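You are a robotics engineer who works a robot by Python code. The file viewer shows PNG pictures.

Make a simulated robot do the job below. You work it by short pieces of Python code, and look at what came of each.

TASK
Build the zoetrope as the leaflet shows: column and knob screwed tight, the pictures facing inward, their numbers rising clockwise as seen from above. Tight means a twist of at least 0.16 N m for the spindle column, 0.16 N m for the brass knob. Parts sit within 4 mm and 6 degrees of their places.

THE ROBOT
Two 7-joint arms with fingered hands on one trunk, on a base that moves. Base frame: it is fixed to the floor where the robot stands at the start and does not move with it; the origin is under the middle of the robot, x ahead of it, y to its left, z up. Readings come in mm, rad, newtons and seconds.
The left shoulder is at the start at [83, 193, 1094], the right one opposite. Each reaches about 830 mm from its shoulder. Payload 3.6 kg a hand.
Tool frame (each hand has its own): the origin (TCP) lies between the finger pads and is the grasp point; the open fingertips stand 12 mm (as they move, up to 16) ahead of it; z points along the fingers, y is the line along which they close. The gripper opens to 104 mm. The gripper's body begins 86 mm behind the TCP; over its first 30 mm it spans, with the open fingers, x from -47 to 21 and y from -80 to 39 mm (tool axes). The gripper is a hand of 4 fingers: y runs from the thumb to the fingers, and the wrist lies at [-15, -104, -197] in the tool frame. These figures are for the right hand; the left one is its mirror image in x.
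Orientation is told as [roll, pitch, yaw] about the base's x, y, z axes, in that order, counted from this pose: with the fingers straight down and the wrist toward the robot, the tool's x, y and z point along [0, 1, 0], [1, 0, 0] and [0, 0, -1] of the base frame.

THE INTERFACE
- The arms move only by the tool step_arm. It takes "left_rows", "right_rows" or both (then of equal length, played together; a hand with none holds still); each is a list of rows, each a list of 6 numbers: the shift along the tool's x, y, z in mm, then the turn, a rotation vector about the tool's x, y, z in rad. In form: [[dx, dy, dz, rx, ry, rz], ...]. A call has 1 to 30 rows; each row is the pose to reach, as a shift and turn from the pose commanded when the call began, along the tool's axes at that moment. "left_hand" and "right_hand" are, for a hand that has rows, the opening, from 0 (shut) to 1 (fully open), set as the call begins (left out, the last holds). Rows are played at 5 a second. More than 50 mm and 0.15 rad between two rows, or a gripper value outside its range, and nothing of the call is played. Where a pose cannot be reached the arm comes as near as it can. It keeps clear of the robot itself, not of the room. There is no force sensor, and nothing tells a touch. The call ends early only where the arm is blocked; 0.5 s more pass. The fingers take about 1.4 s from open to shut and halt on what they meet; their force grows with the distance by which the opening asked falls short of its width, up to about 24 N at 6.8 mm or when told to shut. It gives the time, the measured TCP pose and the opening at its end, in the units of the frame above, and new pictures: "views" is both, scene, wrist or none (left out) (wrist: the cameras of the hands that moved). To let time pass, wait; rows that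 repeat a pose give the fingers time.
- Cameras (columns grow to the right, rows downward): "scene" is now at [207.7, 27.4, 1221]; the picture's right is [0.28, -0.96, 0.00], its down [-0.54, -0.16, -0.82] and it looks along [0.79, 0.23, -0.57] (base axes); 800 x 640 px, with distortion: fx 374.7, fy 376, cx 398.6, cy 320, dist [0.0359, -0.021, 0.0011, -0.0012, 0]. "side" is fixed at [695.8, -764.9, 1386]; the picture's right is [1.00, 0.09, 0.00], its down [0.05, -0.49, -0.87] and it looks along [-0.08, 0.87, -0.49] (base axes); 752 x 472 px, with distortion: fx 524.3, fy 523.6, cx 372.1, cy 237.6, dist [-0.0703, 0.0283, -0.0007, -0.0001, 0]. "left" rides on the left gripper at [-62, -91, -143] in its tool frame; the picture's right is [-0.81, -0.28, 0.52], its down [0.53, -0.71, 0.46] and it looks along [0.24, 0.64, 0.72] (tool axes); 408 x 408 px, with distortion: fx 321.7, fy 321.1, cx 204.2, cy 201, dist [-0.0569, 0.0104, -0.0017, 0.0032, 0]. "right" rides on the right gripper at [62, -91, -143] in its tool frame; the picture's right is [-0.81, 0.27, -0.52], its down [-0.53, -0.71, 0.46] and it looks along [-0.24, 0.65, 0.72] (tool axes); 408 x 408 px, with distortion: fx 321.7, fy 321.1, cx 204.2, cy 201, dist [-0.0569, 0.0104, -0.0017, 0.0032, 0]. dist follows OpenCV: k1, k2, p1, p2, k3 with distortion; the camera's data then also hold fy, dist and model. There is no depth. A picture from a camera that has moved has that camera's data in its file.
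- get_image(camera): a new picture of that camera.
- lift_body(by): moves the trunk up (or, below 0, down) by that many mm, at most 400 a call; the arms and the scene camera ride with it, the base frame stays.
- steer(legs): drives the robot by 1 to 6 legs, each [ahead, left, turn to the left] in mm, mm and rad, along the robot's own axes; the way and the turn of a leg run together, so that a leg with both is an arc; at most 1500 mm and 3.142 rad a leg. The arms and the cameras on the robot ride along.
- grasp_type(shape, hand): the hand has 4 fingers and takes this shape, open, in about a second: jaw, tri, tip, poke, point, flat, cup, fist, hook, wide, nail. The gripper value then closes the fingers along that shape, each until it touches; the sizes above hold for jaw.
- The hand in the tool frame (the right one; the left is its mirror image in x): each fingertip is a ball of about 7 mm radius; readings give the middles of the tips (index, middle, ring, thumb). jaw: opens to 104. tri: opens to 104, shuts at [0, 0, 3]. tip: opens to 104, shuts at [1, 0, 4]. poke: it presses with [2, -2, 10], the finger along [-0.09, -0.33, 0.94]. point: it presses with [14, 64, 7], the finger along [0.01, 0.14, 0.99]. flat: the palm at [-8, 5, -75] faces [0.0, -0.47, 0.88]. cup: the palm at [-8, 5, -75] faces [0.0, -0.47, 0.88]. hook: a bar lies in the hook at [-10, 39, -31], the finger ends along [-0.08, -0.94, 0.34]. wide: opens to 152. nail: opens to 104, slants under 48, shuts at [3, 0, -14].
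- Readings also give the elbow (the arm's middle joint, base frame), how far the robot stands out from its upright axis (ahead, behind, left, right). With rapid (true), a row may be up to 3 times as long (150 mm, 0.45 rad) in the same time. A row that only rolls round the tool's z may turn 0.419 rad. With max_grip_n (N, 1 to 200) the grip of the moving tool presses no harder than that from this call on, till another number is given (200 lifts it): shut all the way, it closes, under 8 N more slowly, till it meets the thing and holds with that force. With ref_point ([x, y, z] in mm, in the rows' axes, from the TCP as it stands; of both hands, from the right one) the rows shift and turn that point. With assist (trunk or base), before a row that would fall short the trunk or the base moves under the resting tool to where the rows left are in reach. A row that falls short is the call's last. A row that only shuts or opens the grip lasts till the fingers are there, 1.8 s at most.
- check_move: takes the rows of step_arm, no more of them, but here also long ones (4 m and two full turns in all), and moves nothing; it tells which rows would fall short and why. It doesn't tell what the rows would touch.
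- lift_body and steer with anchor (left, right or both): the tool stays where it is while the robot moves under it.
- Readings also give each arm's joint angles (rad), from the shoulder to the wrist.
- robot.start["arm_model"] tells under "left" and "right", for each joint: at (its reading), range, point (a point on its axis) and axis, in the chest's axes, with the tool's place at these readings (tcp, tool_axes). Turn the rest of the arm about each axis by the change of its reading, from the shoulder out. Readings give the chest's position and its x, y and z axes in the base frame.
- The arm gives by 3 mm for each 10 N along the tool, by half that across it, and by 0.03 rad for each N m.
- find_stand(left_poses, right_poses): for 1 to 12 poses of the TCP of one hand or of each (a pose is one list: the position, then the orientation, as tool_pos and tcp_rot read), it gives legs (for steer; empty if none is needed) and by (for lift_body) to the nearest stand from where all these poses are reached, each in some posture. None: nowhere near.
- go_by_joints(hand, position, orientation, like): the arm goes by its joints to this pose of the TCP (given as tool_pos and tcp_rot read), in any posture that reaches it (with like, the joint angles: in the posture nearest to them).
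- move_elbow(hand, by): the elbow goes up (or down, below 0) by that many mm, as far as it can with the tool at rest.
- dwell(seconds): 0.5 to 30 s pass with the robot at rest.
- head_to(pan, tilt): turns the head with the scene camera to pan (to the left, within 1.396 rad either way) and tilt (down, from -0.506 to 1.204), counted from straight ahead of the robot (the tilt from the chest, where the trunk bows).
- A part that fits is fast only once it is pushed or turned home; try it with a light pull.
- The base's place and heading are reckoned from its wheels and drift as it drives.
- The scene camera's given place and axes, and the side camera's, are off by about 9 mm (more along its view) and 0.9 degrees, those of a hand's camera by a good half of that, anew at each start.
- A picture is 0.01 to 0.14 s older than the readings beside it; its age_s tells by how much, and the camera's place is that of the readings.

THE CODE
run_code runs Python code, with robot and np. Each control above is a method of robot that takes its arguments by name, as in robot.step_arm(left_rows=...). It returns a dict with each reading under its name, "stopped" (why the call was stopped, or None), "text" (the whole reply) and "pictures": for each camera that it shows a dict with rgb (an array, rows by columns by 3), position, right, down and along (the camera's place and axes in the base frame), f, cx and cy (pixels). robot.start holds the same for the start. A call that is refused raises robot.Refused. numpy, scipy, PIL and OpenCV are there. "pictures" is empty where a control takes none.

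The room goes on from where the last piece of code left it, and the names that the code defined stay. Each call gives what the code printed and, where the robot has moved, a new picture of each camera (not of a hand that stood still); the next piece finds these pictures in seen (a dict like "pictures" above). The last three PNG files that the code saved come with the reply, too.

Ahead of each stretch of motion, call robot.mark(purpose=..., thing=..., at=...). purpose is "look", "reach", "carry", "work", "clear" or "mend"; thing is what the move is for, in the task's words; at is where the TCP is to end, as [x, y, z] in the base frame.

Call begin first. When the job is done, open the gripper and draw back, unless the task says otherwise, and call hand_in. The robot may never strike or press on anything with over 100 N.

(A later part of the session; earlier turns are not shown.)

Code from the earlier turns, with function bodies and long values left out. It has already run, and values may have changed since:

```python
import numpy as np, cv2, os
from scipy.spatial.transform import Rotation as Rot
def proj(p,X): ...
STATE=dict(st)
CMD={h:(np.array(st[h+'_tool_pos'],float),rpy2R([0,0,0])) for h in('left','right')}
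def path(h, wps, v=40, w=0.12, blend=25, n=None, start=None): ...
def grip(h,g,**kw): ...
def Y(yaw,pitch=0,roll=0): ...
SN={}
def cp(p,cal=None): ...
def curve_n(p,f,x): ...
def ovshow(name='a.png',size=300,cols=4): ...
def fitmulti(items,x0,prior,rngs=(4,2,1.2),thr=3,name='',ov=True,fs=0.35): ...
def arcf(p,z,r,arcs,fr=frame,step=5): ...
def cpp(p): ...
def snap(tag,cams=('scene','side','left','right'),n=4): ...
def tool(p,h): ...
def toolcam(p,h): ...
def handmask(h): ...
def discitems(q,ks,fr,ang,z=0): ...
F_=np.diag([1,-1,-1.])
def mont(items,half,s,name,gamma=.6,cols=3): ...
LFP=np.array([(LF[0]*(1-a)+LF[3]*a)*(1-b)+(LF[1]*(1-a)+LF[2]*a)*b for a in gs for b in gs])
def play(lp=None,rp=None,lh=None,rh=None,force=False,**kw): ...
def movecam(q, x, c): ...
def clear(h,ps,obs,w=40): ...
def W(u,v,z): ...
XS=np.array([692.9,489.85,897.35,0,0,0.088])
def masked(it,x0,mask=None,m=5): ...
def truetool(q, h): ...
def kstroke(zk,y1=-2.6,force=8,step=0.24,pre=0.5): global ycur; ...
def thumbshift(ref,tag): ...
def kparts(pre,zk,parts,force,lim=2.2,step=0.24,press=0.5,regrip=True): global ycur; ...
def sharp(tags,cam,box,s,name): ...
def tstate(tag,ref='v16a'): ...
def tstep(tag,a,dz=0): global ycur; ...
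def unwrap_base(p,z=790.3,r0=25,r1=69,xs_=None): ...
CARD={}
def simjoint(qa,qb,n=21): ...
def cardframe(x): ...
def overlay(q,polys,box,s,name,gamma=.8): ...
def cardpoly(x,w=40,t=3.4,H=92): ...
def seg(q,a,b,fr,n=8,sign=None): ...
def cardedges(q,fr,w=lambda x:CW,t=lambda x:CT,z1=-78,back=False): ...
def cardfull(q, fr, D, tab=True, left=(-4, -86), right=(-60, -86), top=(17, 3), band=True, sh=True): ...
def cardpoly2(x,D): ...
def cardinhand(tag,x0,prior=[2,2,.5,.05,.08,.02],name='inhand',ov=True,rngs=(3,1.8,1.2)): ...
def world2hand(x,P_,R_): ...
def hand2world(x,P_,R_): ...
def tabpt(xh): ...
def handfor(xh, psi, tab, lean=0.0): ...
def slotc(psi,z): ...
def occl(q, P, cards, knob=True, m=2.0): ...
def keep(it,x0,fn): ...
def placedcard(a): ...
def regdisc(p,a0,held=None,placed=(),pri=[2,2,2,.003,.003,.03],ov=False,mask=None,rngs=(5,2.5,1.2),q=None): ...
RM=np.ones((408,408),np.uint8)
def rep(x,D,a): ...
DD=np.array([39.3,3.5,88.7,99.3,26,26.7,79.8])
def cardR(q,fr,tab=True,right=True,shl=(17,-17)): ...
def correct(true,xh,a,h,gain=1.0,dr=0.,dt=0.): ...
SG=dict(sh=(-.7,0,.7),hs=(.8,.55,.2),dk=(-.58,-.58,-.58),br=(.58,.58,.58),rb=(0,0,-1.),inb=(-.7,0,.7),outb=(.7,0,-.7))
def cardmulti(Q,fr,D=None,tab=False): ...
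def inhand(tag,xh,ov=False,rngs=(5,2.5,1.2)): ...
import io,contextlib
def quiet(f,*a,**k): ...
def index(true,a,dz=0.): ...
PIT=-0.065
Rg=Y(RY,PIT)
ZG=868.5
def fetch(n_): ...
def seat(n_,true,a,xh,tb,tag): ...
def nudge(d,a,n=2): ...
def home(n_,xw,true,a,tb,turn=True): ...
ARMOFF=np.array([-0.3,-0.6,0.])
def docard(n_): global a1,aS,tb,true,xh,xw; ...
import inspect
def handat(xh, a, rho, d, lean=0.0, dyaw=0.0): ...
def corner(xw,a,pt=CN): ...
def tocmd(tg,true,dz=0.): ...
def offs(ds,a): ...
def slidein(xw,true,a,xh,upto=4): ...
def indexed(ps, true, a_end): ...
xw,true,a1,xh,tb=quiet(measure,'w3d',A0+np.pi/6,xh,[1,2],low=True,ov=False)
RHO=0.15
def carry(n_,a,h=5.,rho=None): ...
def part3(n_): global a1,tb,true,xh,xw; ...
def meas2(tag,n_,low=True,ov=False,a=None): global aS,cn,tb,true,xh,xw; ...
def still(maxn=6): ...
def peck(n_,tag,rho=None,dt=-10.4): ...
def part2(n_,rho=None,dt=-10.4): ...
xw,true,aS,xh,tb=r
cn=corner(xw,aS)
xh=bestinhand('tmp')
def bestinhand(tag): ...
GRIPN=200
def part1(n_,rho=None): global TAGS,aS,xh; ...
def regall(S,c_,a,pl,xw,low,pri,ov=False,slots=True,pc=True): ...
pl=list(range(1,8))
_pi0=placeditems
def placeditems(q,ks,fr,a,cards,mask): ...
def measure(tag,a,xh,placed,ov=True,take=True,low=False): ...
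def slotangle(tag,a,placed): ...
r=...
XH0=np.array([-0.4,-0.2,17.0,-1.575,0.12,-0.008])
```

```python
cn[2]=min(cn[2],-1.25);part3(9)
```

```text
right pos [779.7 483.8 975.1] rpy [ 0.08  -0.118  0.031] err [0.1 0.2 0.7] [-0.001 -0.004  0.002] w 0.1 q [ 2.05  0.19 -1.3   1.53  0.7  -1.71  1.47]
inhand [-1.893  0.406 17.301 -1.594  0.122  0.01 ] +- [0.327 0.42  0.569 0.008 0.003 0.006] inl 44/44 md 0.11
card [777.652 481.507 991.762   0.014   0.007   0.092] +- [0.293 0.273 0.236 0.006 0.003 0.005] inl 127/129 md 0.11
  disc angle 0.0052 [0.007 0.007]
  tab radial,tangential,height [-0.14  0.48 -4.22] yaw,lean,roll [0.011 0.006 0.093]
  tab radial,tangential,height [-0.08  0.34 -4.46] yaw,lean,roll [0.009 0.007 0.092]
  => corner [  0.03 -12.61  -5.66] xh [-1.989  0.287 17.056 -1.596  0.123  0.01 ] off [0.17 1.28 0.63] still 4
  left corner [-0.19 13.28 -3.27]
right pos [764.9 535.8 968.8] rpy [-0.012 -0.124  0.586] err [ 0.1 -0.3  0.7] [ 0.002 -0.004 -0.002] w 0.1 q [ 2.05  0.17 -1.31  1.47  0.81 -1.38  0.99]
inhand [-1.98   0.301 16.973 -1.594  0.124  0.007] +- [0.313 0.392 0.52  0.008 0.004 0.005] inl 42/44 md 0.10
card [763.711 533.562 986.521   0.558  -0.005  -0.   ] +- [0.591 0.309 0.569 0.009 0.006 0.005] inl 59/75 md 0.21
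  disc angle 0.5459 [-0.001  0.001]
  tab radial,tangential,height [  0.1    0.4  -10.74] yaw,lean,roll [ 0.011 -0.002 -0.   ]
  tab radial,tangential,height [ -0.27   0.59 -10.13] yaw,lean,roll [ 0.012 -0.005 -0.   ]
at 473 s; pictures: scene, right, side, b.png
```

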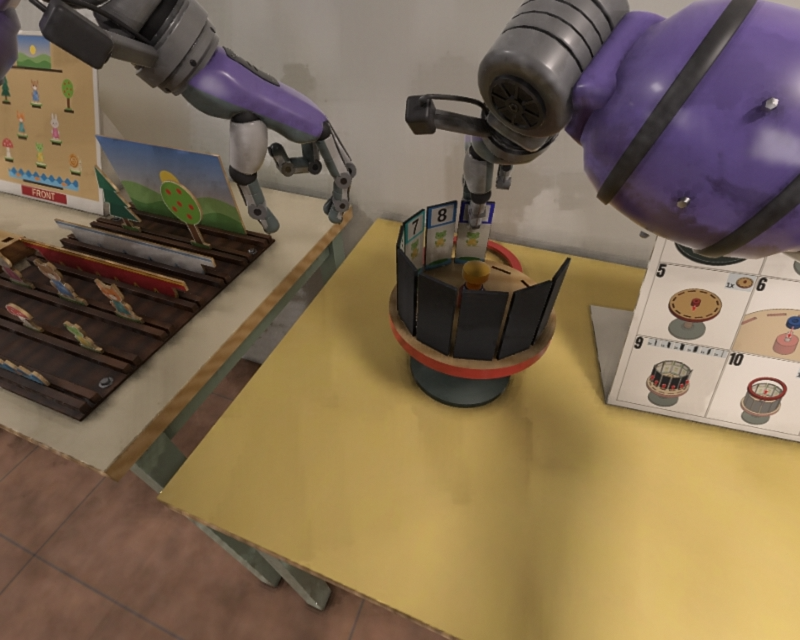

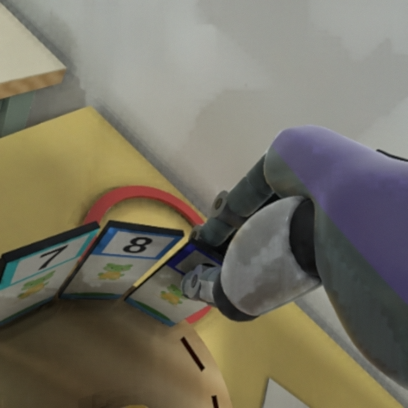

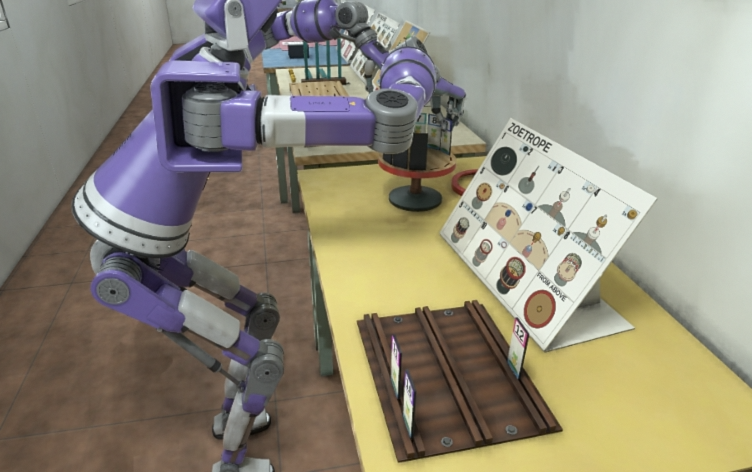

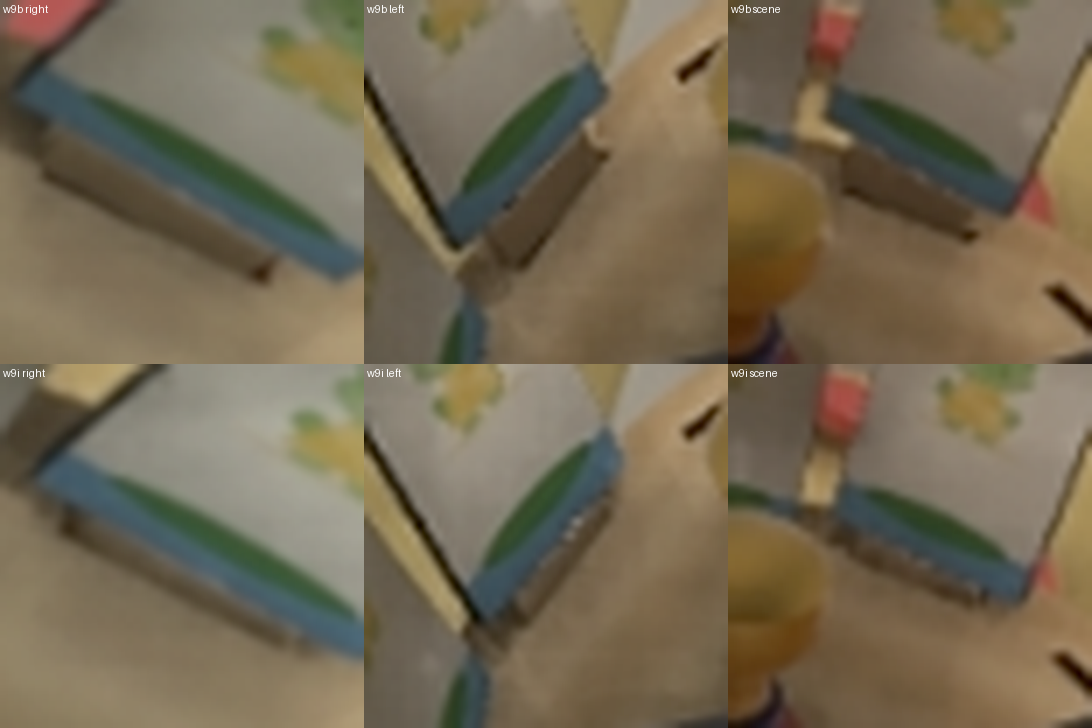

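```python
def carry(n_,a,h=5.,rho=None,dry=None):
    rho=RHO if rho is None else rho
    if dry is None: robot.mark(purpose='carry',thing='card %d'%n_,at=[float(x) for x in slotc(a,969)])
    tg=handat(XH0,a,rho,[0 if n_<12 else 12,-12.5 if n_<12 else -11.5,h]);tg=(tg[0]-ARMOFF,tg[1]);p,R=dry or CMD['right'];u,v=CARD[n_];Ra=Rot.from_euler('z',a)
    wps=[(np.r_[p[:2],1010],R),(W(max(740,u-10),-60,1022),Y(0.25,PIT)),(W(858,130,1020),tg[1]),(tg[0]+Ra.apply([{10:10,11:18,12:16}[n_],-42,22.]),tg[1]),(tg[0]+Ra.apply([{10:2,11:5,12:6}[n_],-8,10.]),tg[1]),tg]
    ps=path('right',wps,v=46,blend=20,start=(p,R));ps=ps[:-1]+[(0.3*ps[-2][0]+0.7*ps[-1][0],ps[-1][1]),ps[-1]]
    cpts_=np.array([[0,y,z] for y in(-20,0,20) for z in np.arange(0,-89,-11)]+[[0,y,-99.3] for y in(-13,0,13)]);c,Rh=cardframe(XH0);cl=(c+cpts_@Rh.T)@F_
    fine=[(ps[i][0]*(1-t)+ps[i+1][0]*t,ps[i+1][1]) for i in range(len(ps)-1) for t in np.arange(0.1,1.01,0.1)]
    CPw=np.vstack([p_+cl@R_.T for p_,R_ in fine]);from scipy.spatial import cKDTree
    cardp=lambda k:cardframe(placedcard(a+k*np.pi/6))[0]+np.array([[0,y,z] for y in(-20,-10,0,10,20) for z in np.arange(0,-89,-2)])@cardframe(placedcard(a+k*np.pi/6))[1].T
    ob=dict(leaf=LFP,rack=np.vstack([[W(a_,b+dv,885) for dv in(-20,-10,0,10,20)] for k,(a_,b) in CARD.items() if k>n_] or [np.zeros((1,3))]),nb=cardp(1),drum=np.vstack([cardp(k) for k in range(2,n_)]))
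    cc={k:round(cKDTree(O).query(CPw)[0].min(),1) for k,O in ob.items()};print('rows',len(ps),cc,clear('right',ps,dict(leaf=LFP,drum=ob['drum'][::7]),2));assert min(cc.values())>3 and cc['drum']>8
    return ps
for n_ in(10,11,12): ps=carry(n_,0.02,7,rho=0.15 if n_<12 else 0.06,dry=(W(*CARD[n_],ZG),Rg))
part1(10);part2(10)
if cn[2]<-1.0 and abs(cn[0])<0.6: cn[2]=min(cn[2],-1.25);part3(10)
```

```text
rows 23 {'leaf': np.float64(62.5), 'rack': np.float64(32.9), 'nb': np.float64(5.9), 'drum': np.float64(50.4)} {'leaf': 74, 'drum': 57, 'wall': 237}
rows 21 {'leaf': np.float64(62.5), 'rack': np.float64(172.3), 'nb': np.float64(5.9), 'drum': np.float64(25.2)} {'leaf': 70, 'drum': 33, 'wall': 234}
rows 21 {'leaf': np.float64(57.8), 'rack': np.float64(1185.0), 'nb': np.float64(14.0), 'drum': np.float64(13.8)} {'leaf': 71, 'drum': 10, 'wall': 218}
rows 26 {'leaf': 94, 'cards': 41, 'wall': 230}
right pos [ 699.4 -266.6  868.2] rpy [-0.002 -0.069  0.306] err [-2.7 -0.6 -0.3] [-0.001 -0.004  0.002] w 30.0 q [ 2.1   2.   -1.72  1.42  2.12 -0.84 -0.82]
  in rack [ 1.032 -2.325 17.345 -1.575  0.066  0.002] +- [0.363 0.568 0.833 0.011 0.007 0.006] inl 26/26 md 0.02
  slot angle [0.027 0.029]
right pos [ 699.9 -266.3  868. ] rpy [-0.002 -0.069  0.306] err [-2.2 -0.3 -0.5] [-0.001 -0.004  0.002] w 0.5 q [ 2.1   2.   -1.72  1.42  2.12 -0.84 -0.82]
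rows 23 {'leaf': np.float64(62.5), 'rack': np.float64(32.9), 'nb': np.float64(5.9), 'drum': np.float64(50.4)} {'leaf': 74, 'drum': 57, 'wall': 237}
right pos [777.4 482.3 988.5] rpy [ 0.157 -0.121  0.015] err [-1.9  0.9  0.7] [-0.002 -0.002  0.002] w 0.0 q [ 2.01  0.22 -1.22  1.59  0.67 -1.72  1.48]
   [[9.9, 5.0, 3.0], [-7.6, 3.8, 4.7], [-24.8, -3.8, -66.4], [1.3, -7.5, 2.5]]
inhand [ 0.509  0.692 16.91  -1.615  0.108  0.037] +- [0.31  0.383 0.492 0.008 0.003 0.006] inl 39/44 md 0.06
card [ 776.88   479.96  1004.827   -0.004   -0.001    0.202] +- [0.294 0.241 0.236 0.008 0.002 0.005] inl 111/119 md 0.11
  disc angle 0.0279 [-0.001  0.001]
  tab radial,tangential,height [ 0.03  7.43 11.25] yaw,lean,roll [-0.04  -0.006  0.197]
  tab radial,tangential,height [ 0.44  7.66 10.19] yaw,lean,roll [-0.032 -0.001  0.202]
  => corner [ 0.03 -5.07  7.59] xh [ 0.067 -0.133 15.71  -1.608  0.114  0.042] off [-0.75  0.96  1.54] still 2
Traceback (most recent call last):
  File "code199", line 15, in <module>
    part1(10);part2(10)
              ~~~~~^^^^
  File "code189", line 7, in part2
    assert abs(cn[0])<7 and abs(cn[1]+12.5)<7 and 1<cn[2]<11 and abs(xw[3]-aS)<0.2
           ^^^^^^^^^^^^^^^^^^^^^^^^^^^^^^^^^^^^^^^^^^^^^^^^^^^^^^^^^^^^^^^^^^^^^^^
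AssertionError
at 487 s; pictures: scene, right, side, a.png
```

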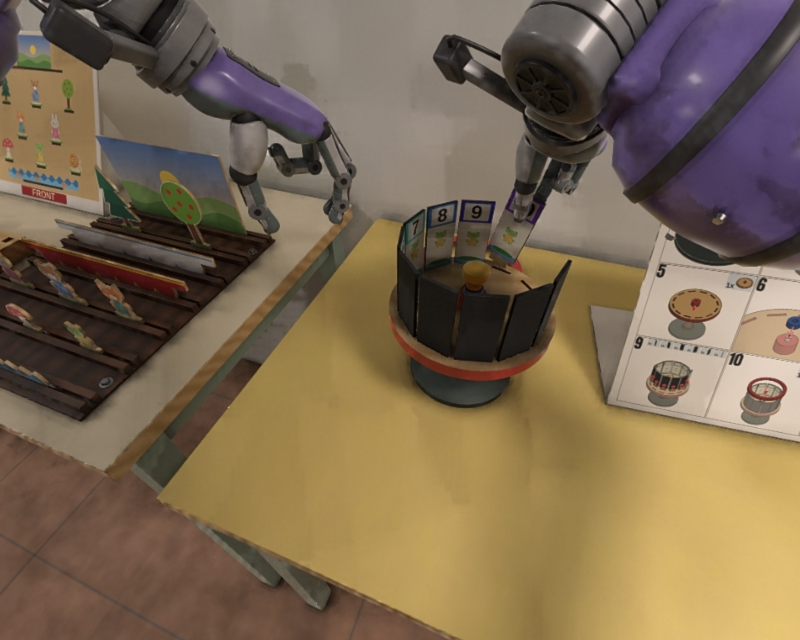

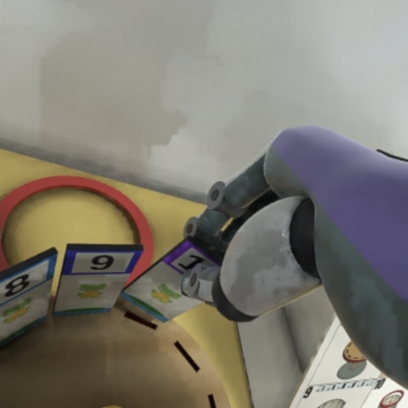

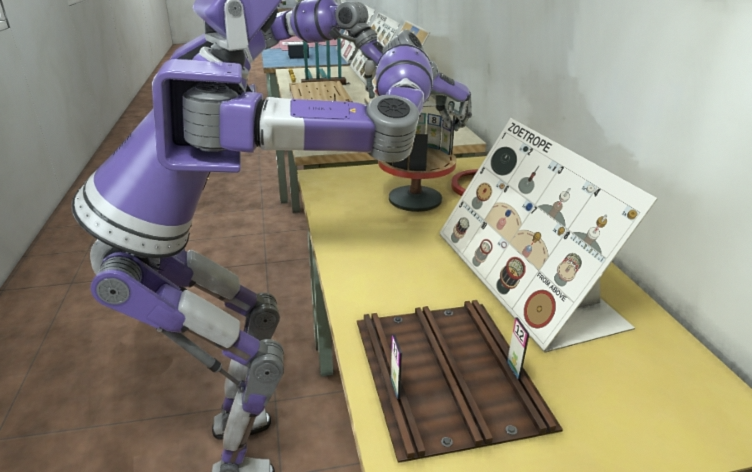

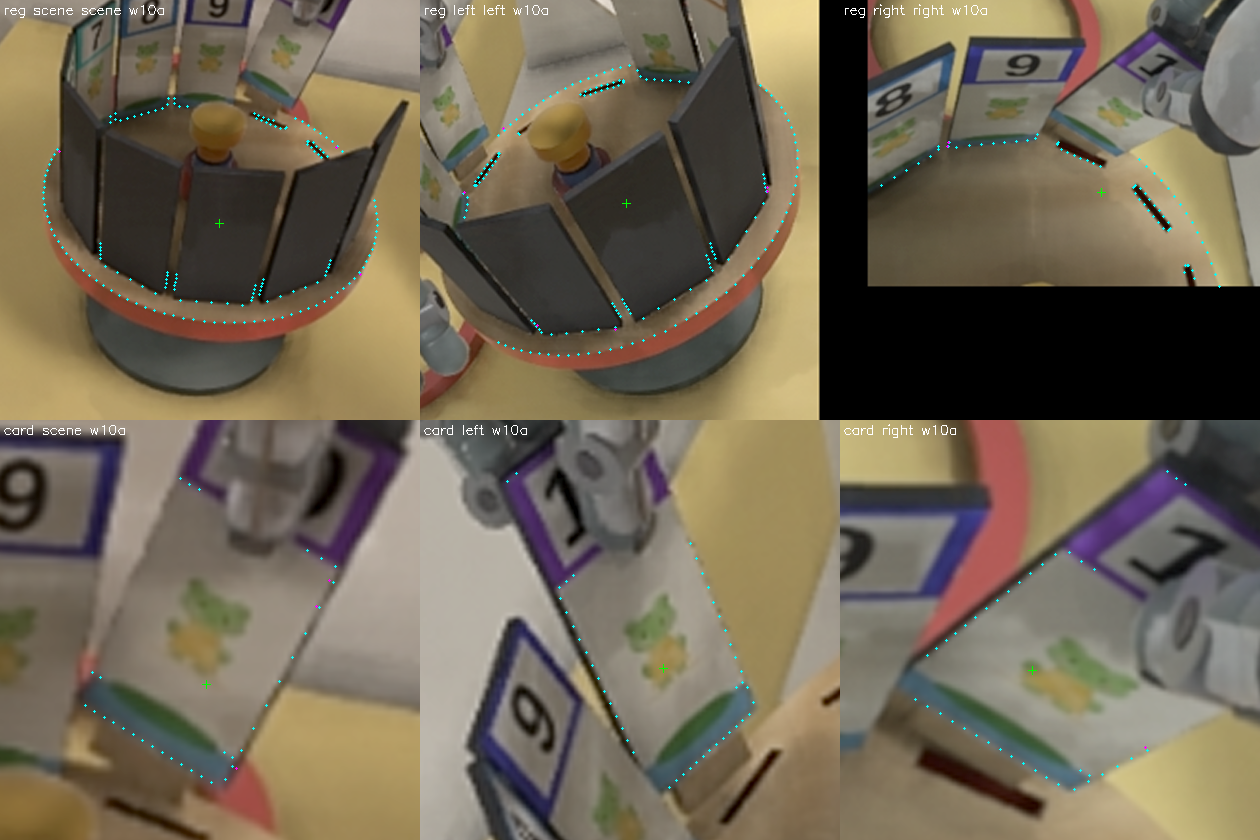

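```python
def part2(n_,rho=None,dt=-10.4):
    rho=RHO if rho is None else rho;tag='w%d'%n_
    assert abs(cn[0])<7 and abs(cn[1]+12.5)<8 and 1<cn[2]<11 and abs(xw[3]-aS)<0.2
    tg=lambda h_:tocmd(handat(xh,aS,rho,[-0.1,dt,h_]),true)
    play(rp=[tg(max(2.5,cn[2]-2)),tg(1.5),tg(-0.7),tg(-2.4)]);meas2(tag+'b',n_)
    if not isin():
        s=-np.sign(cn[0]+0.1);m=abs(cn[0]+0.1)
        if cn[1]<-12.5: peck(n_,tag+'c',rho,dt)
        elif 0.4<m<3: play(rp=offs([(s*m,0,1.0),(s*(m+1.1),0,1.0),(s*(m+1.3),0,0.6),(s*m,0,0.0)],aS));meas2(tag+'c',n_)
    mont([(t_,c_,slotc(aS,903)) for t_ in TAGS[-2:] for c_ in('right','left','scene')],26,7,'b.png',gamma=.8)
def isin(): return (cn[2]<-1.2 and abs(cn[0])<0.9) or (cn[2]<-0.95 and abs(cn[0])<0.55 and cn[1]>-12.4)
part2(10)
if isin(): cn[2]=min(cn[2],-1.25);part3(10)
```

```text
right pos [778.1 480.3 978.9] rpy [ 0.109 -0.119  0.052] err [-1.4 -0.2  0.9] [ 0.003 -0.002  0.001] w 0.0 q [ 2.    0.21 -1.24  1.58  0.66 -1.71  1.44]
inhand [-0.151 -0.49  15.672 -1.642  0.117  0.03 ] +- [0.311 0.414 0.499 0.009 0.004 0.006] inl 40/44 md 0.10
card [777.482 478.28  994.352  -0.006   0.005   0.149] +- [0.317 0.229 0.23  0.007 0.003 0.004] inl 116/129 md 0.10
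  disc angle 0.0263 [-0.003 -0.   ]
  tab radial,tangential,height [ 0.37  0.73 -1.55] yaw,lean,roll [-0.036  0.006  0.147]
  tab radial,tangential,height [ 0.23  0.91 -1.2 ] yaw,lean,roll [-0.032  0.005  0.148]
  => corner [ -0.19 -11.94  -3.13] xh [-0.105 -0.328 16.014 -1.637  0.117  0.032] off [-0.53 -0.3   0.52] still 2
right pos [778.7 483.5 976.4] rpy [ 0.028 -0.116  0.066] err [-0.6 -0.6  0.3] [ 0.001  0.001 -0.002] w 0.0 q [ 2.03  0.16 -1.27  1.5   0.67 -1.74  1.39]
inhand [-0.381 -0.289 15.925 -1.65   0.12   0.025] +- [0.3   0.41  0.529 0.008 0.004 0.005] inl 41/44 md 0.09
card [777.702 484.054 992.075  -0.008   0.009   0.063] +- [0.311 0.254 0.234 0.006 0.003 0.004] inl 122/129 md 0.11
  disc angle 0.0056 [-0.005 -0.001]
  tab radial,tangential,height [-0.15  0.01 -4.13] yaw,lean,roll [-0.016  0.008  0.062]
  tab radial,tangential,height [-0.08  0.01 -4.37] yaw,lean,roll [-0.014  0.009  0.063]
  => corner [ -0.27 -12.96  -5.19] xh [-0.504 -0.475 15.652 -1.648  0.122  0.027] off [-0.35  0.95  0.42] still 2
  left corner [ 0.1  12.99 -3.55]
right pos [764.1 535.1 970.3] rpy [-0.037 -0.119  0.646] err [-1.4  0.7  0.7] [-0.001  0.002  0.   ] w 0.0 q [ 2.02  0.17 -1.27  1.48  0.81 -1.39  0.9 ]
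inhand [-0.739  0.121 15.579 -1.652  0.106  0.028] +- [0.297 0.394 0.513 0.007 0.003 0.005] inl 42/44 md 0.09
card [761.659 533.851 987.016   0.559  -0.019   0.002] +- [0.468 0.276 0.458 0.008 0.004 0.005] inl 63/74 md 0.17
  disc angle 0.5627 [0.004 0.004]
  tab radial,tangential,height [ -0.08   0.52 -10.14] yaw,lean,roll [-0.003 -0.017  0.001]
  tab radial,tangential,height [-0.45  0.7  -9.62] yaw,lean,roll [-0.004 -0.019  0.002]
at 492 s; pictures: scene, right, side, b.png
```

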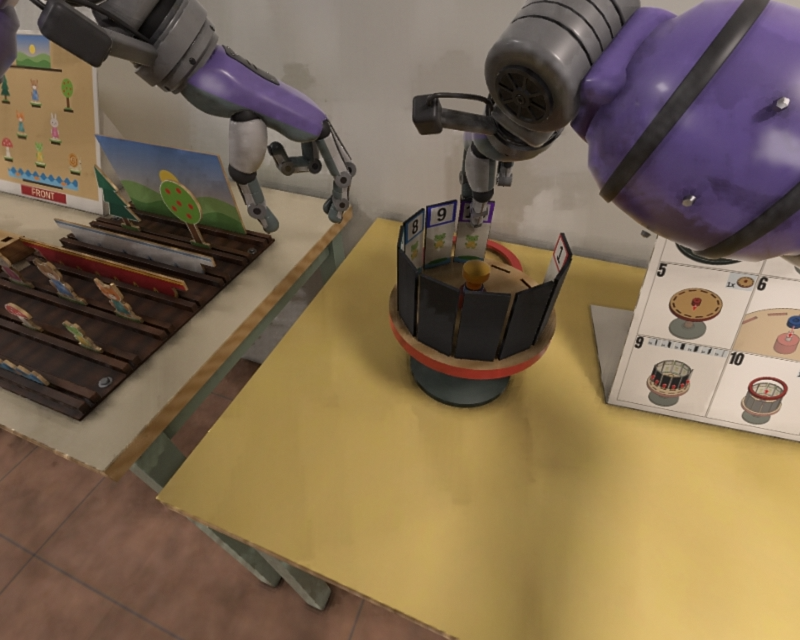

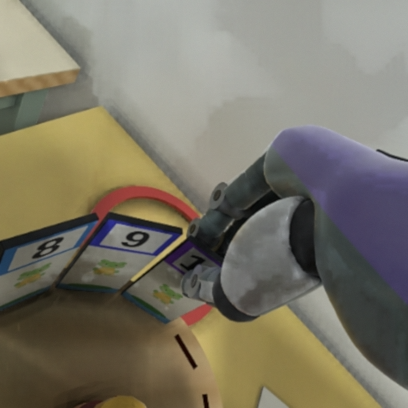

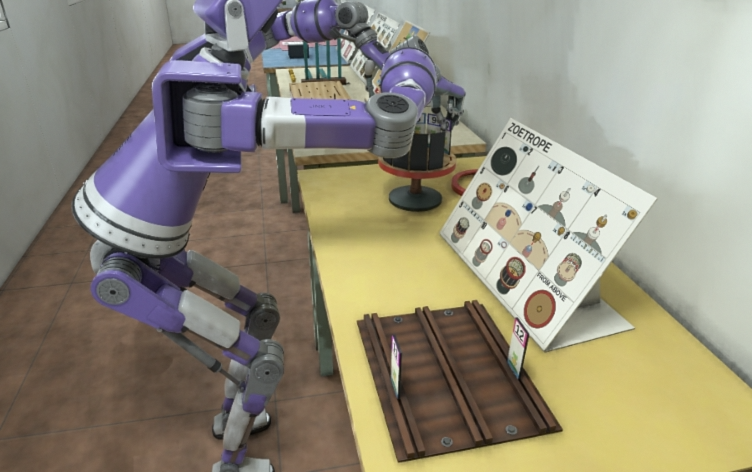

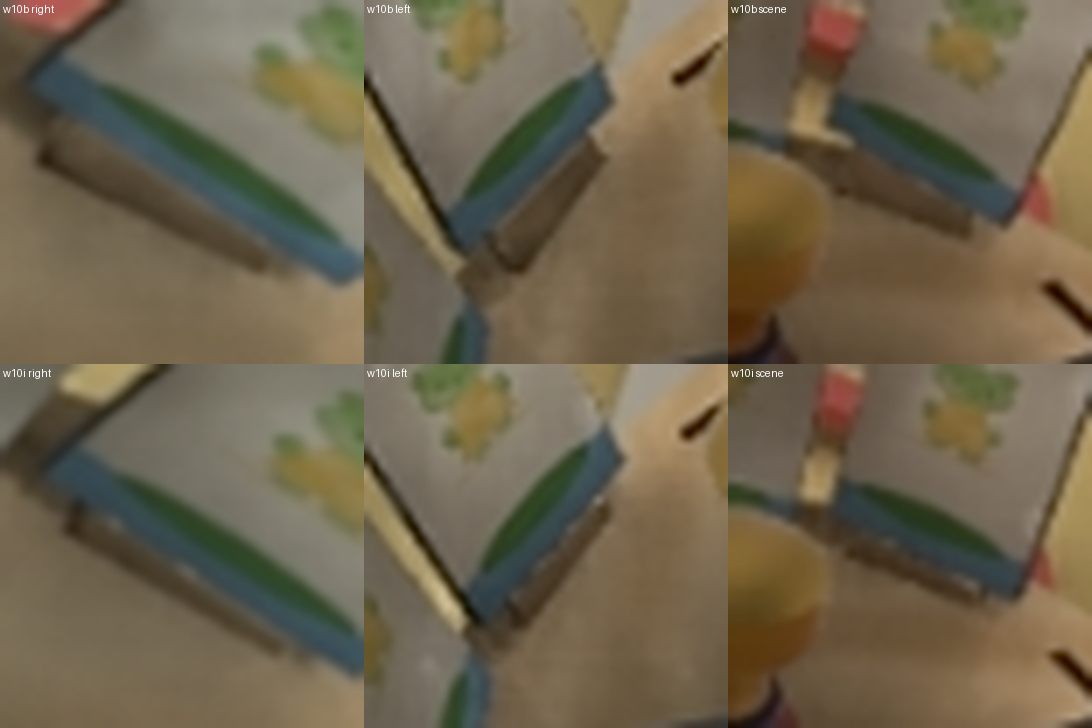

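```python
exec(inspect.getsource(carry).replace('-12.5 if n_<12','-14 if n_<12'),globals())
part1(11);part2(11)
if isin(): cn[2]=min(cn[2],-1.25);part3(11)
```

```text
rows 24 {'leaf': 95, 'cards': 143, 'wall': 230}
right pos [ 680.2 -196.4  869. ] rpy [ 0.    -0.062  0.301] err [-0.4  0.8  0.5] [-0.001  0.003 -0.003] w 30.3 q [ 2.    2.12 -1.66  1.78  1.94 -0.7  -0.52]
  in rack [-1.623 -5.223 17.386 -1.55   0.127  0.032] +- [0.485 0.629 0.86  0.019 0.01  0.008] inl 24/26 md 0.07
Traceback (most recent call last):
  File "code201", line 2, in <module>
    part1(11);part2(11)
    ~~~~~^^^^
  File "code192", line 8, in part1
    x=fitmulti(its,[0,0,17.3,-1.571,0.065,0],[3,3,.5,.02,.02,.005],rngs=(6,3,1.2),name='  in rack',ov=False);assert np.abs(x[:2]).max()<4
                                                                                                                    ^^^^^^^^^^^^^^^^^^^^^
AssertionError
at 498 s; pictures: scene, right, side
```

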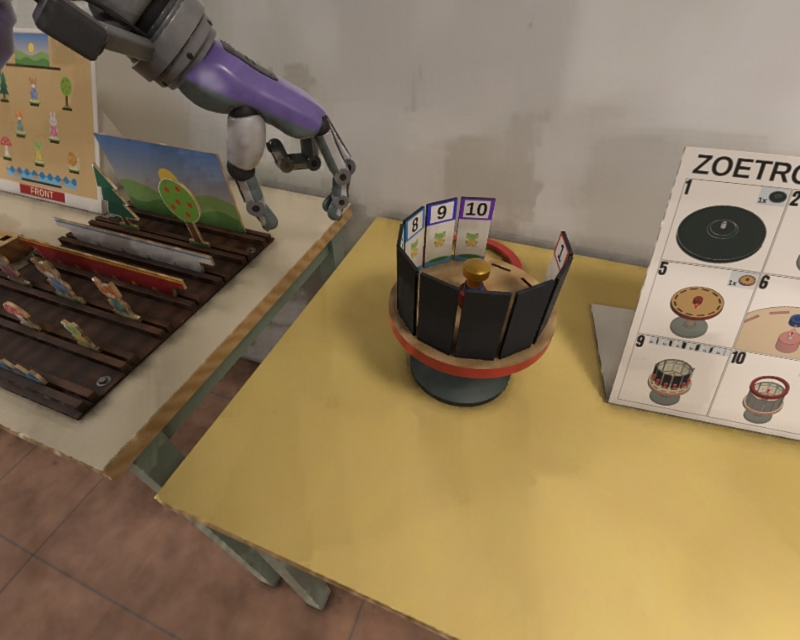

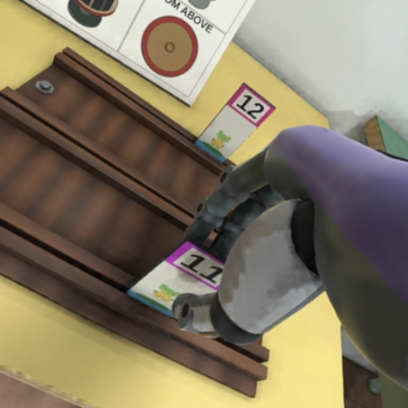

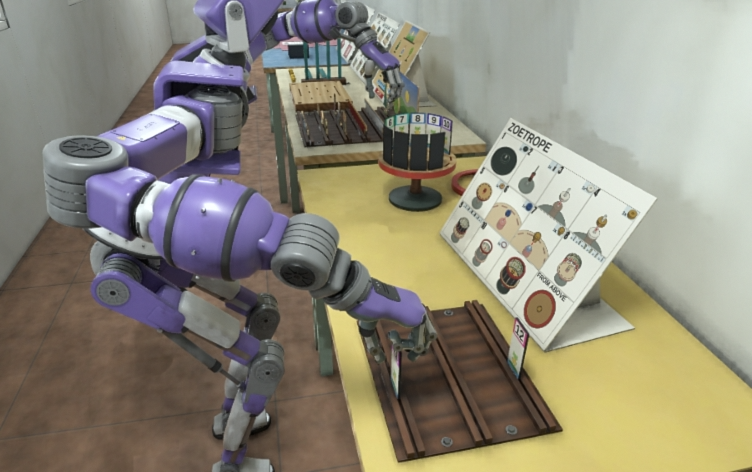

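```python
w,t,Hb,Ht,wt,Hd,Hs=DD;f=-t/2
for tg_ in('w8r','w10r','w11r'):
    qh=toolcam(SN[tg_]['right'],'right')
    its=[seg(qh,(f,w/2,-29),(f,w/2,-77),cardframe,14)+(SG['br'],),seg(qh,(f,17,-Hd),(f,-12,-Hd),cardframe,10)+(SG['dk'],),seg(qh,(f,18.6,-Hs),(f,16.5,-Hs),cardframe,2)+(SG['hs'],),seg(qh,(f,19,0),(f,16,0),cardframe,3)+(SG['dk'],)]
    x=fitmulti(its,[0,-1,17.3,-1.571,0.065,0],[3,3,.5,.02,.02,.005],rngs=(6,3,1.2),name='  in rack',ov=True)
ovshow('a.png',450,3)
```

```text
in rack [ 0.474 -2.083 17.323 -1.573  0.073  0.   ] +- [0.349 0.552 0.818 0.009 0.005 0.005] inl 29/29 md 0.02
  in rack [ 1.024 -2.356 17.36  -1.576  0.068  0.002] +- [0.355 0.563 0.83  0.009 0.005 0.006] inl 29/29 md 0.02
  in rack [ 1.11  -2.357 17.361 -1.437  0.06   0.006] +- [0.441 0.619 0.839 0.018 0.005 0.008] inl 22/29 md 0.09
at 498 s; pictures: a.png
```

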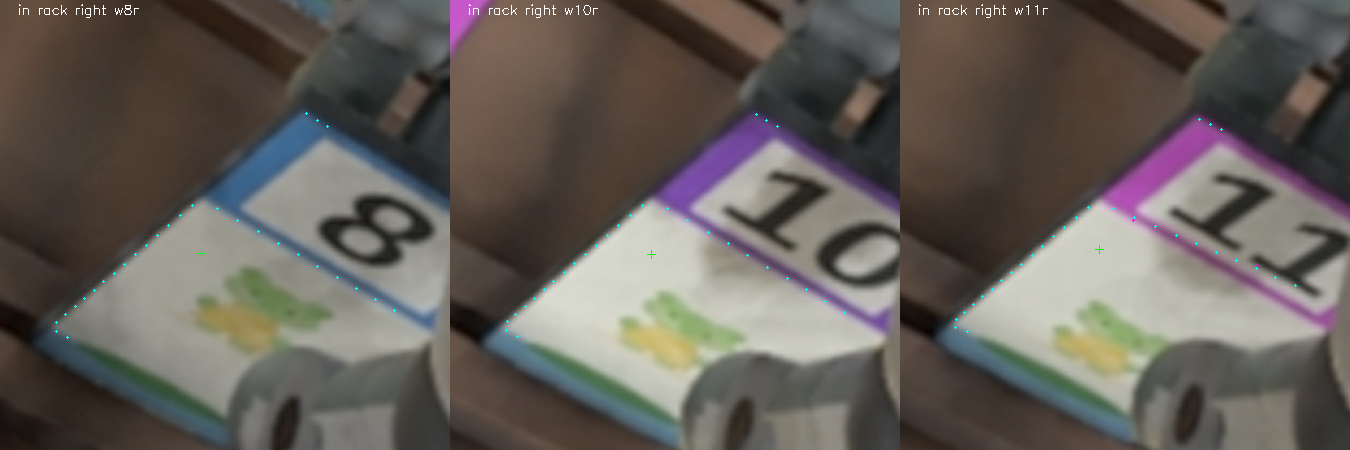

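```python
def part1b(n_,rho=None):
    global xh,aS,TAGS
    tag='w%d'%n_;pl=list(range(1,n_));TAGS=[]
    aS=slotangle(tag+'r',a1-np.pi/6,pl)
    grip('right',0,max_grip_n=GRIPN);assert STATE['right_width']<4
    play(rp=carry(n_,aS,h=7.,rho=rho));print('  ',STATE['right_fingertips'])
    snap('tmp',('right',));xh=bestinhand('tmp')
    meas2(tag+'a',n_,low=False,ov=True)
part1b(11)
```

```text
slot angle [0.037 0.037]
right pos [ 680.3 -196.4  869.2] rpy [-0.001 -0.062  0.301] err [-0.3  0.8  0.7] [-0.002  0.003 -0.003] w 0.8 q [ 2.    2.12 -1.66  1.78  1.94 -0.7  -0.52]
rows 21 {'leaf': np.float64(62.4), 'rack': np.float64(172.3), 'nb': np.float64(7.3), 'drum': np.float64(24.2)} {'leaf': 69, 'drum': 32, 'wall': 233}
right pos [779.9 482.2 987.9] rpy [ 0.162 -0.121  0.025] err [0.4 1.5 0.1] [ 0.003 -0.002  0.003] w 0.0 q [ 1.97  0.2  -1.16  1.59  0.62 -1.74  1.43]
   [[9.2, 4.4, 3.9], [-10.0, 4.3, 4.1], [-24.7, -3.6, -65.8], [1.2, -7.9, 3.5]]
inhand [ 0.025  1.482 16.796 -1.64   0.089 -0.009] +- [0.35  0.415 0.552 0.009 0.003 0.007] inl 40/44 md 0.07
card [ 779.866  478.935 1002.222   -0.028    0.002    0.16 ] +- [0.368 0.255 0.227 0.006 0.004 0.004] inl 117/129 md 0.12
  disc angle 0.0374 [-0.001  0.001]
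  tab radial,tangential,height [ 1.89  1.91 10.19] yaw,lean,roll [-0.068 -0.008  0.16 ]
  tab radial,tangential,height [3.37 1.65 6.84] yaw,lean,roll [-0.066  0.002  0.16 ]
  => corner [  2.53 -11.16   4.77] xh [-0.877 -0.596 13.304 -1.64   0.099 -0.009] off [1.14 1.26 1.4 ] still 2
at 505 s; pictures: scene, right, side, a.png
```

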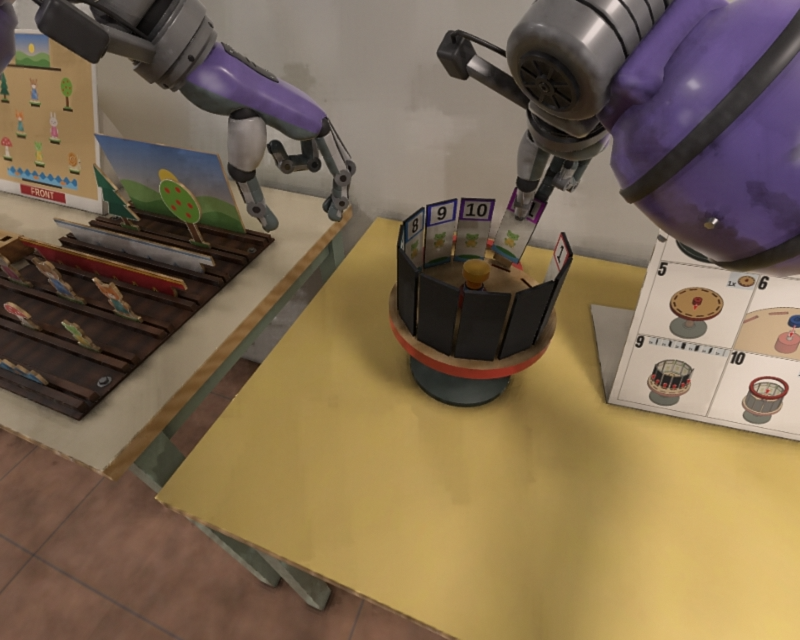

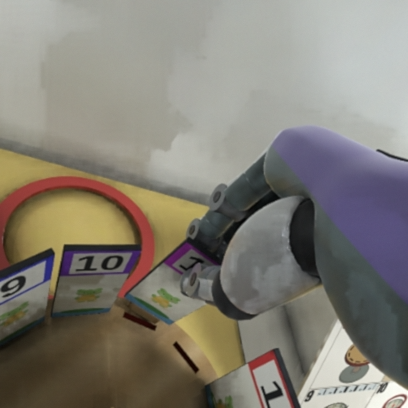

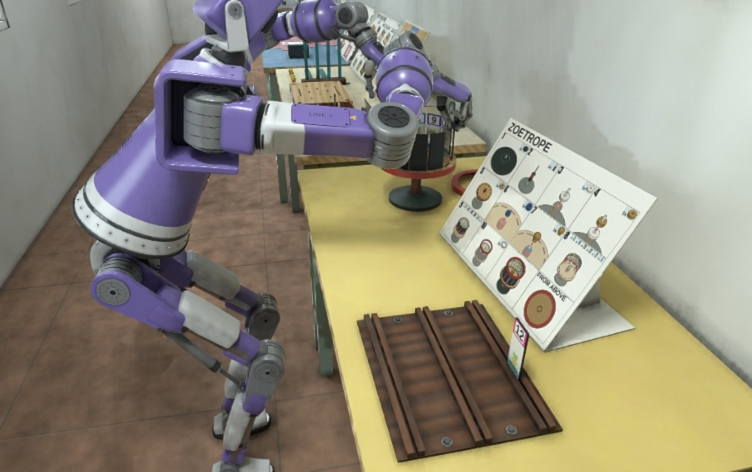

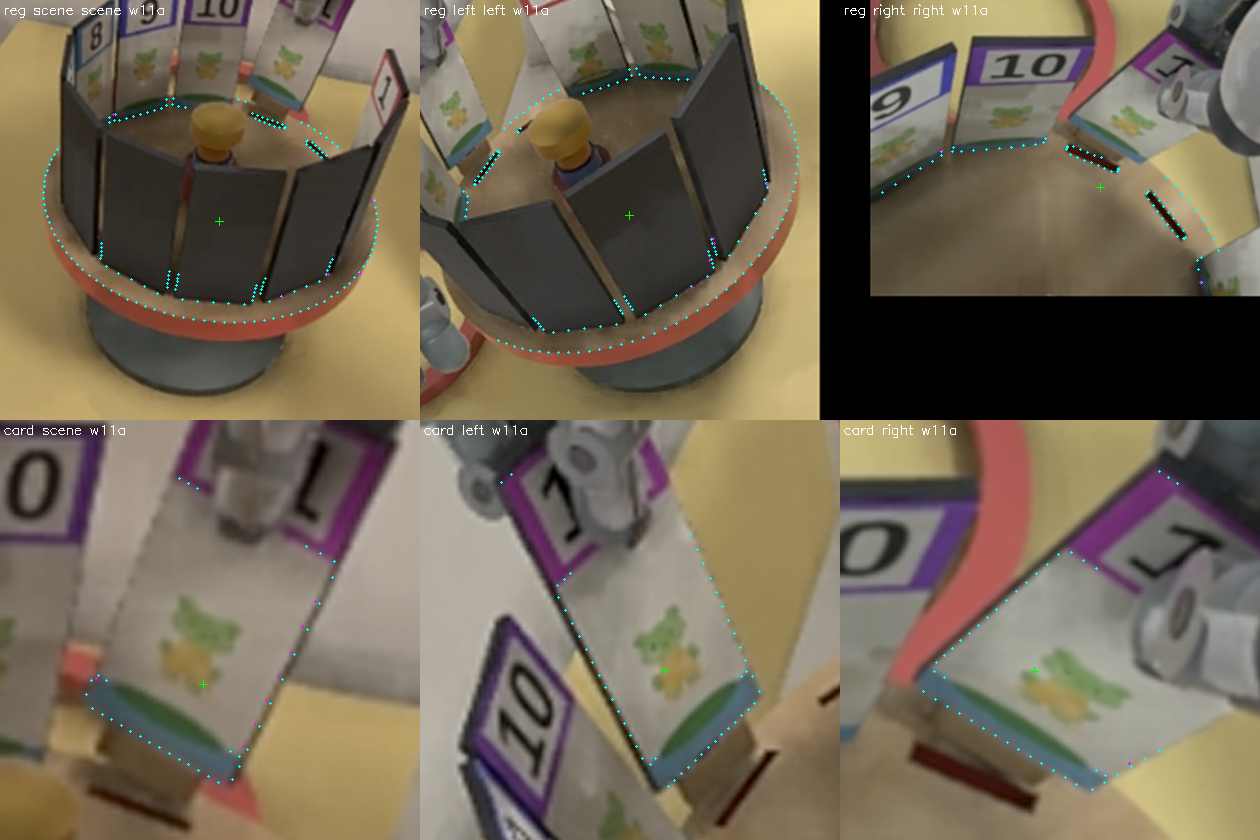

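```python
meas2('w11a',11,low=False);part2(11)
if isin(): cn[2]=min(cn[2],-1.25);part3(11)
```

```text
inhand [-0.945 -0.763 13.277 -1.642  0.101 -0.008] +- [0.307 0.393 0.493 0.008 0.004 0.005] inl 41/44 md 0.07
card [ 778.787  479.055 1002.528   -0.025   -0.008    0.16 ] +- [0.301 0.232 0.21  0.007 0.003 0.004] inl 118/129 md 0.10
  disc angle 0.0374 [-0.001  0.001]
  tab radial,tangential,height [3.23 1.73 7.16] yaw,lean,roll [-0.068 -0.008  0.16 ]
  tab radial,tangential,height [3.21 1.77 7.15] yaw,lean,roll [-0.062 -0.008  0.16 ]
  => corner [  2.42 -11.04   5.08] xh [-0.903 -0.832 13.257 -1.637  0.102 -0.007] off [-0.02  1.38  1.73] still 2
right pos [777.8 483.1 981.4] rpy [ 0.146 -0.112  0.09 ] err [0.2 0.9 1. ] [-0.003 -0.002  0.004] w 0.0 q [ 1.96  0.22 -1.16  1.6   0.64 -1.7   1.38]
inhand [-1.014 -0.332 13.268 -1.601  0.095  0.009] +- [0.307 0.379 0.491 0.008 0.003 0.006] inl 40/44 md 0.09
card [775.565 480.096 995.925   0.077  -0.015   0.159] +- [0.28  0.226 0.234 0.007 0.002 0.004] inl 117/129 md 0.10
  disc angle 0.0372 [-0.002  0.001]
  tab radial,tangential,height [-0.53  2.76 -0.27] yaw,lean,roll [ 0.034 -0.013  0.157]
  tab radial,tangential,height [-0.92  2.99  0.54] yaw,lean,roll [ 0.04  -0.015  0.159]
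  => corner [-0.38 -9.84 -1.52] xh [-0.849  0.097 14.082 -1.595  0.094  0.011] off [-0.64  0.95  1.85] still 2
right pos [778.4 485.5 977.1] rpy [ 0.064 -0.092  0.034] err [-0.9  1.1  0.5] [0.001 0.003 0.004] w 0.0 q [ 1.99  0.14 -1.18  1.5   0.63 -1.78  1.37]
inhand [-0.799  0.061 14.049 -1.598  0.097  0.009] +- [0.318 0.381 0.497 0.008 0.003 0.006] inl 40/44 md 0.08
card [777.455 484.284 991.938   0.013   0.008   0.075] +- [0.303 0.256 0.226 0.007 0.003 0.005] inl 116/129 md 0.11
  disc angle 0.0149 [-0.006 -0.003]
  tab radial,tangential,height [-0.53  0.76 -4.02] yaw,lean,roll [-0.004  0.007  0.076]
  tab radial,tangential,height [-0.33  0.67 -4.43] yaw,lean,roll [-0.002  0.008  0.075]
  => corner [ -0.37 -12.3   -5.41] xh [-0.897 -0.188 13.63  -1.596  0.097  0.009] off [-0.9   1.72  1.78] still 2
  left corner [-0.3  13.63 -3.45]
right pos [765.2 533.8 971.3] rpy [-0.014 -0.102  0.586] err [-0.2 -0.3  1. ] [-0.001 -0.002 -0.001] w 0.0 q [ 1.98  0.14 -1.2   1.45  0.76 -1.45  0.91]
inhand [-1.698 -0.288 13.691 -1.623  0.097  0.01 ] +- [0.306 0.366 0.499 0.007 0.003 0.005] inl 44/44 md 0.09
card [763.689 532.975 986.507   0.528  -0.008   0.002] +- [0.414 0.279 0.387 0.007 0.003 0.005] inl 68/85 md 0.16
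  disc angle 0.5399 [ 0.002 -0.002]
  tab radial,tangential,height [ -0.33   0.82 -10.14] yaw,lean,roll [-0.009 -0.006  0.002]
  tab radial,tangential,height [ -0.35   0.82 -10.14] yaw,lean,roll [-0.012 -0.008  0.002]
at 510 s; pictures: scene, right, side, b.png
```

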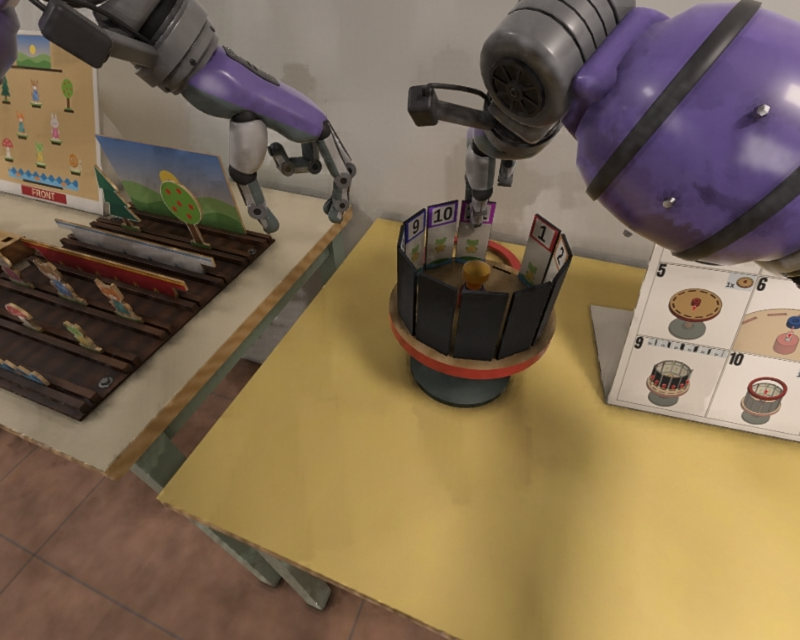

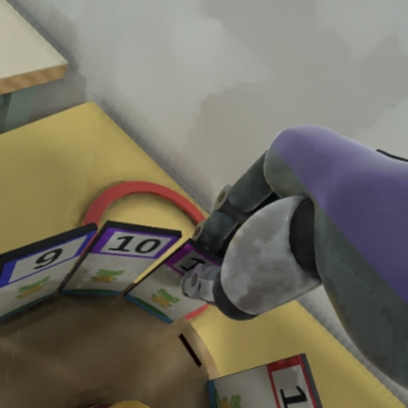

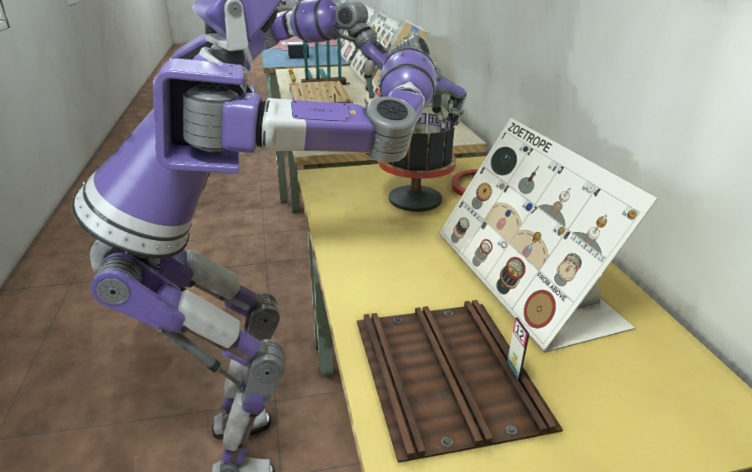

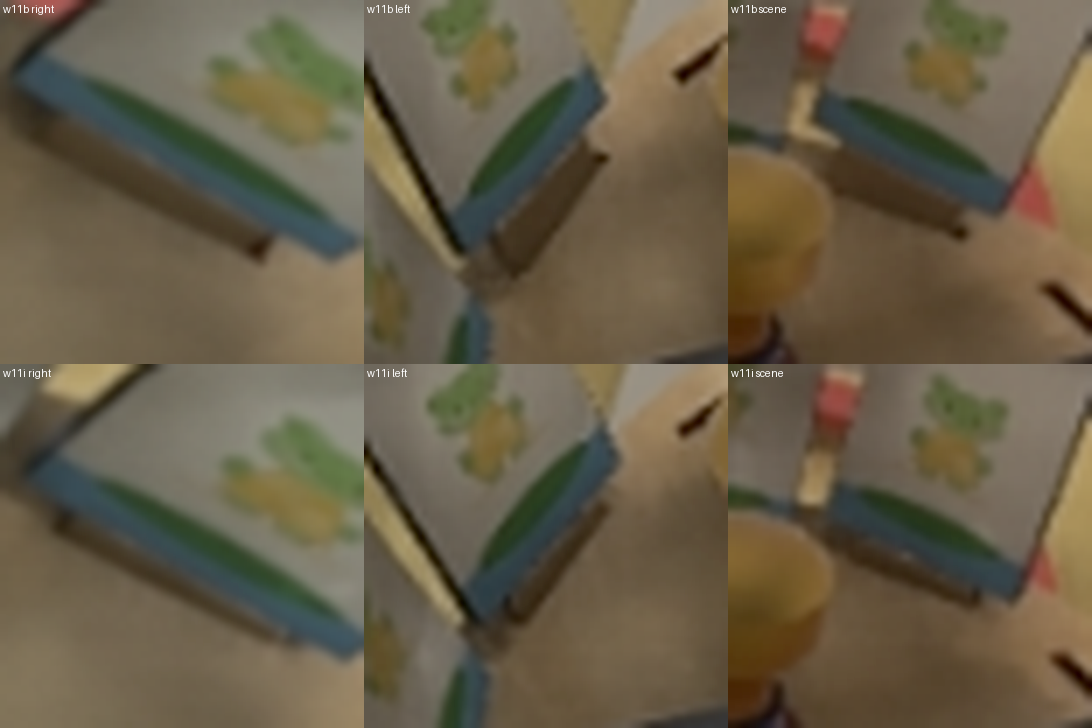

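```python
exec(inspect.getsource(carry).replace("-11.5,h]);","-11.0,h],lean=0.07);") if False else '',globals())
def carry12(a,h=7.,dry=None):
    n_=12
    if dry is None: robot.mark(purpose='carry',thing='card 12',at=[float(x) for x in slotc(a,969)])
    tg=handat(XH0,a,0.1,[11,-12,h],lean=0.07);tg=(tg[0]-ARMOFF,tg[1]);p,R=dry or CMD['right'];u,v=CARD[n_];Ra=Rot.from_euler('z',a)
    wps=[(np.r_[p[:2],1010],R),(W(max(740,u-10),-60,1022),Y(0.25,PIT)),(W(862,130,1020),tg[1]),(tg[0]+Ra.apply([14,-42,22.]),tg[1]),(tg[0]+Ra.apply([6,-8,10.]),tg[1]),tg]
    ps=path('right',wps,v=46,blend=20,start=(p,R));ps=ps[:-1]+[(0.3*ps[-2][0]+0.7*ps[-1][0],ps[-1][1]),ps[-1]]
    cpts_=np.array([[0,y,z] for y in(-20,0,20) for z in np.arange(0,-89,-11)]+[[0,y,-99.3] for y in(-13,0,13)]);c,Rh=cardframe(XH0);cl=(c+cpts_@Rh.T)@F_
    fine=[(ps[i][0]*(1-t)+ps[i+1][0]*t,ps[i+1][1]) for i in range(len(ps)-1) for t in np.arange(0.1,1.01,0.1)]
    CPw=np.vstack([p_+cl@R_.T for p_,R_ in fine]);from scipy.spatial import cKDTree
    cardp=lambda k:cardframe(placedcard(a+k*np.pi/6))[0]+np.array([[0,y,z] for y in(-20,-10,0,10,20) for z in np.arange(0,-89,-2)])@cardframe(placedcard(a+k*np.pi/6))[1].T
    ob=dict(leaf=LFP,nb=cardp(1),drum=np.vstack([cardp(k) for k in range(2,n_)]))
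    cc={k:round(cKDTree(O).query(CPw)[0].min(),1) for k,O in ob.items()};print('rows',len(ps),cc,clear('right',fine[-50:],dict(leaf=LFP,drum=ob['drum'][::5]),2));assert min(cc.values())>8
    return ps
ps=carry12(0.016,dry=(W(*CARD[12],ZG),Rg))
play(rp=fetch(12),rh=0.28);snap('w12r')
qh=toolcam(SN['w12r']['right'],'right');w,t,Hb,Ht,wt,Hd,Hs=DD;f=-t/2
its=[seg(qh,(f,w/2,-29),(f,w/2,-77),cardframe,14)+(SG['br'],),seg(qh,(f,17,-Hd),(f,-12,-Hd),cardframe,10)+(SG['dk'],),seg(qh,(f,18.6,-Hs),(f,16.5,-Hs),cardframe,2)+(SG['hs'],),seg(qh,(f,19,0),(f,16,0),cardframe,3)+(SG['dk'],)]
x=fitmulti(its,[0,-1,17.3,-1.571,0.065,0],[3,3,.5,.02,.02,.005],rngs=(4,2.5,1.2),name='  in rack',ov=True);ovshow('a.png',450,1)
aS=slotangle('w12r',a1-np.pi/6,list(range(1,12)))
```

```text
rows 21 {'leaf': np.float64(60.5), 'nb': np.float64(14.3), 'drum': np.float64(14.3)} {'leaf': 59, 'drum': 12, 'wall': 211}
rows 23 {'leaf': 84, 'cards': 1207, 'wall': 229}
right pos [ 861.9 -138.7  869.9] rpy [ 0.001 -0.061  0.304] err [-0.2  1.6  1.4] [-0.     0.004  0.   ] w 29.8 q [ 1.35  1.53 -0.91  1.31  1.79 -0.76 -0.33]
  in rack [ 0.262 -2.275 17.371 -1.436  0.059  0.008] +- [0.442 0.599 0.843 0.015 0.005 0.008] inl 21/29 md 0.05
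  slot angle [0.014 0.012]
at 516 s; pictures: scene, right, side, a.png
```

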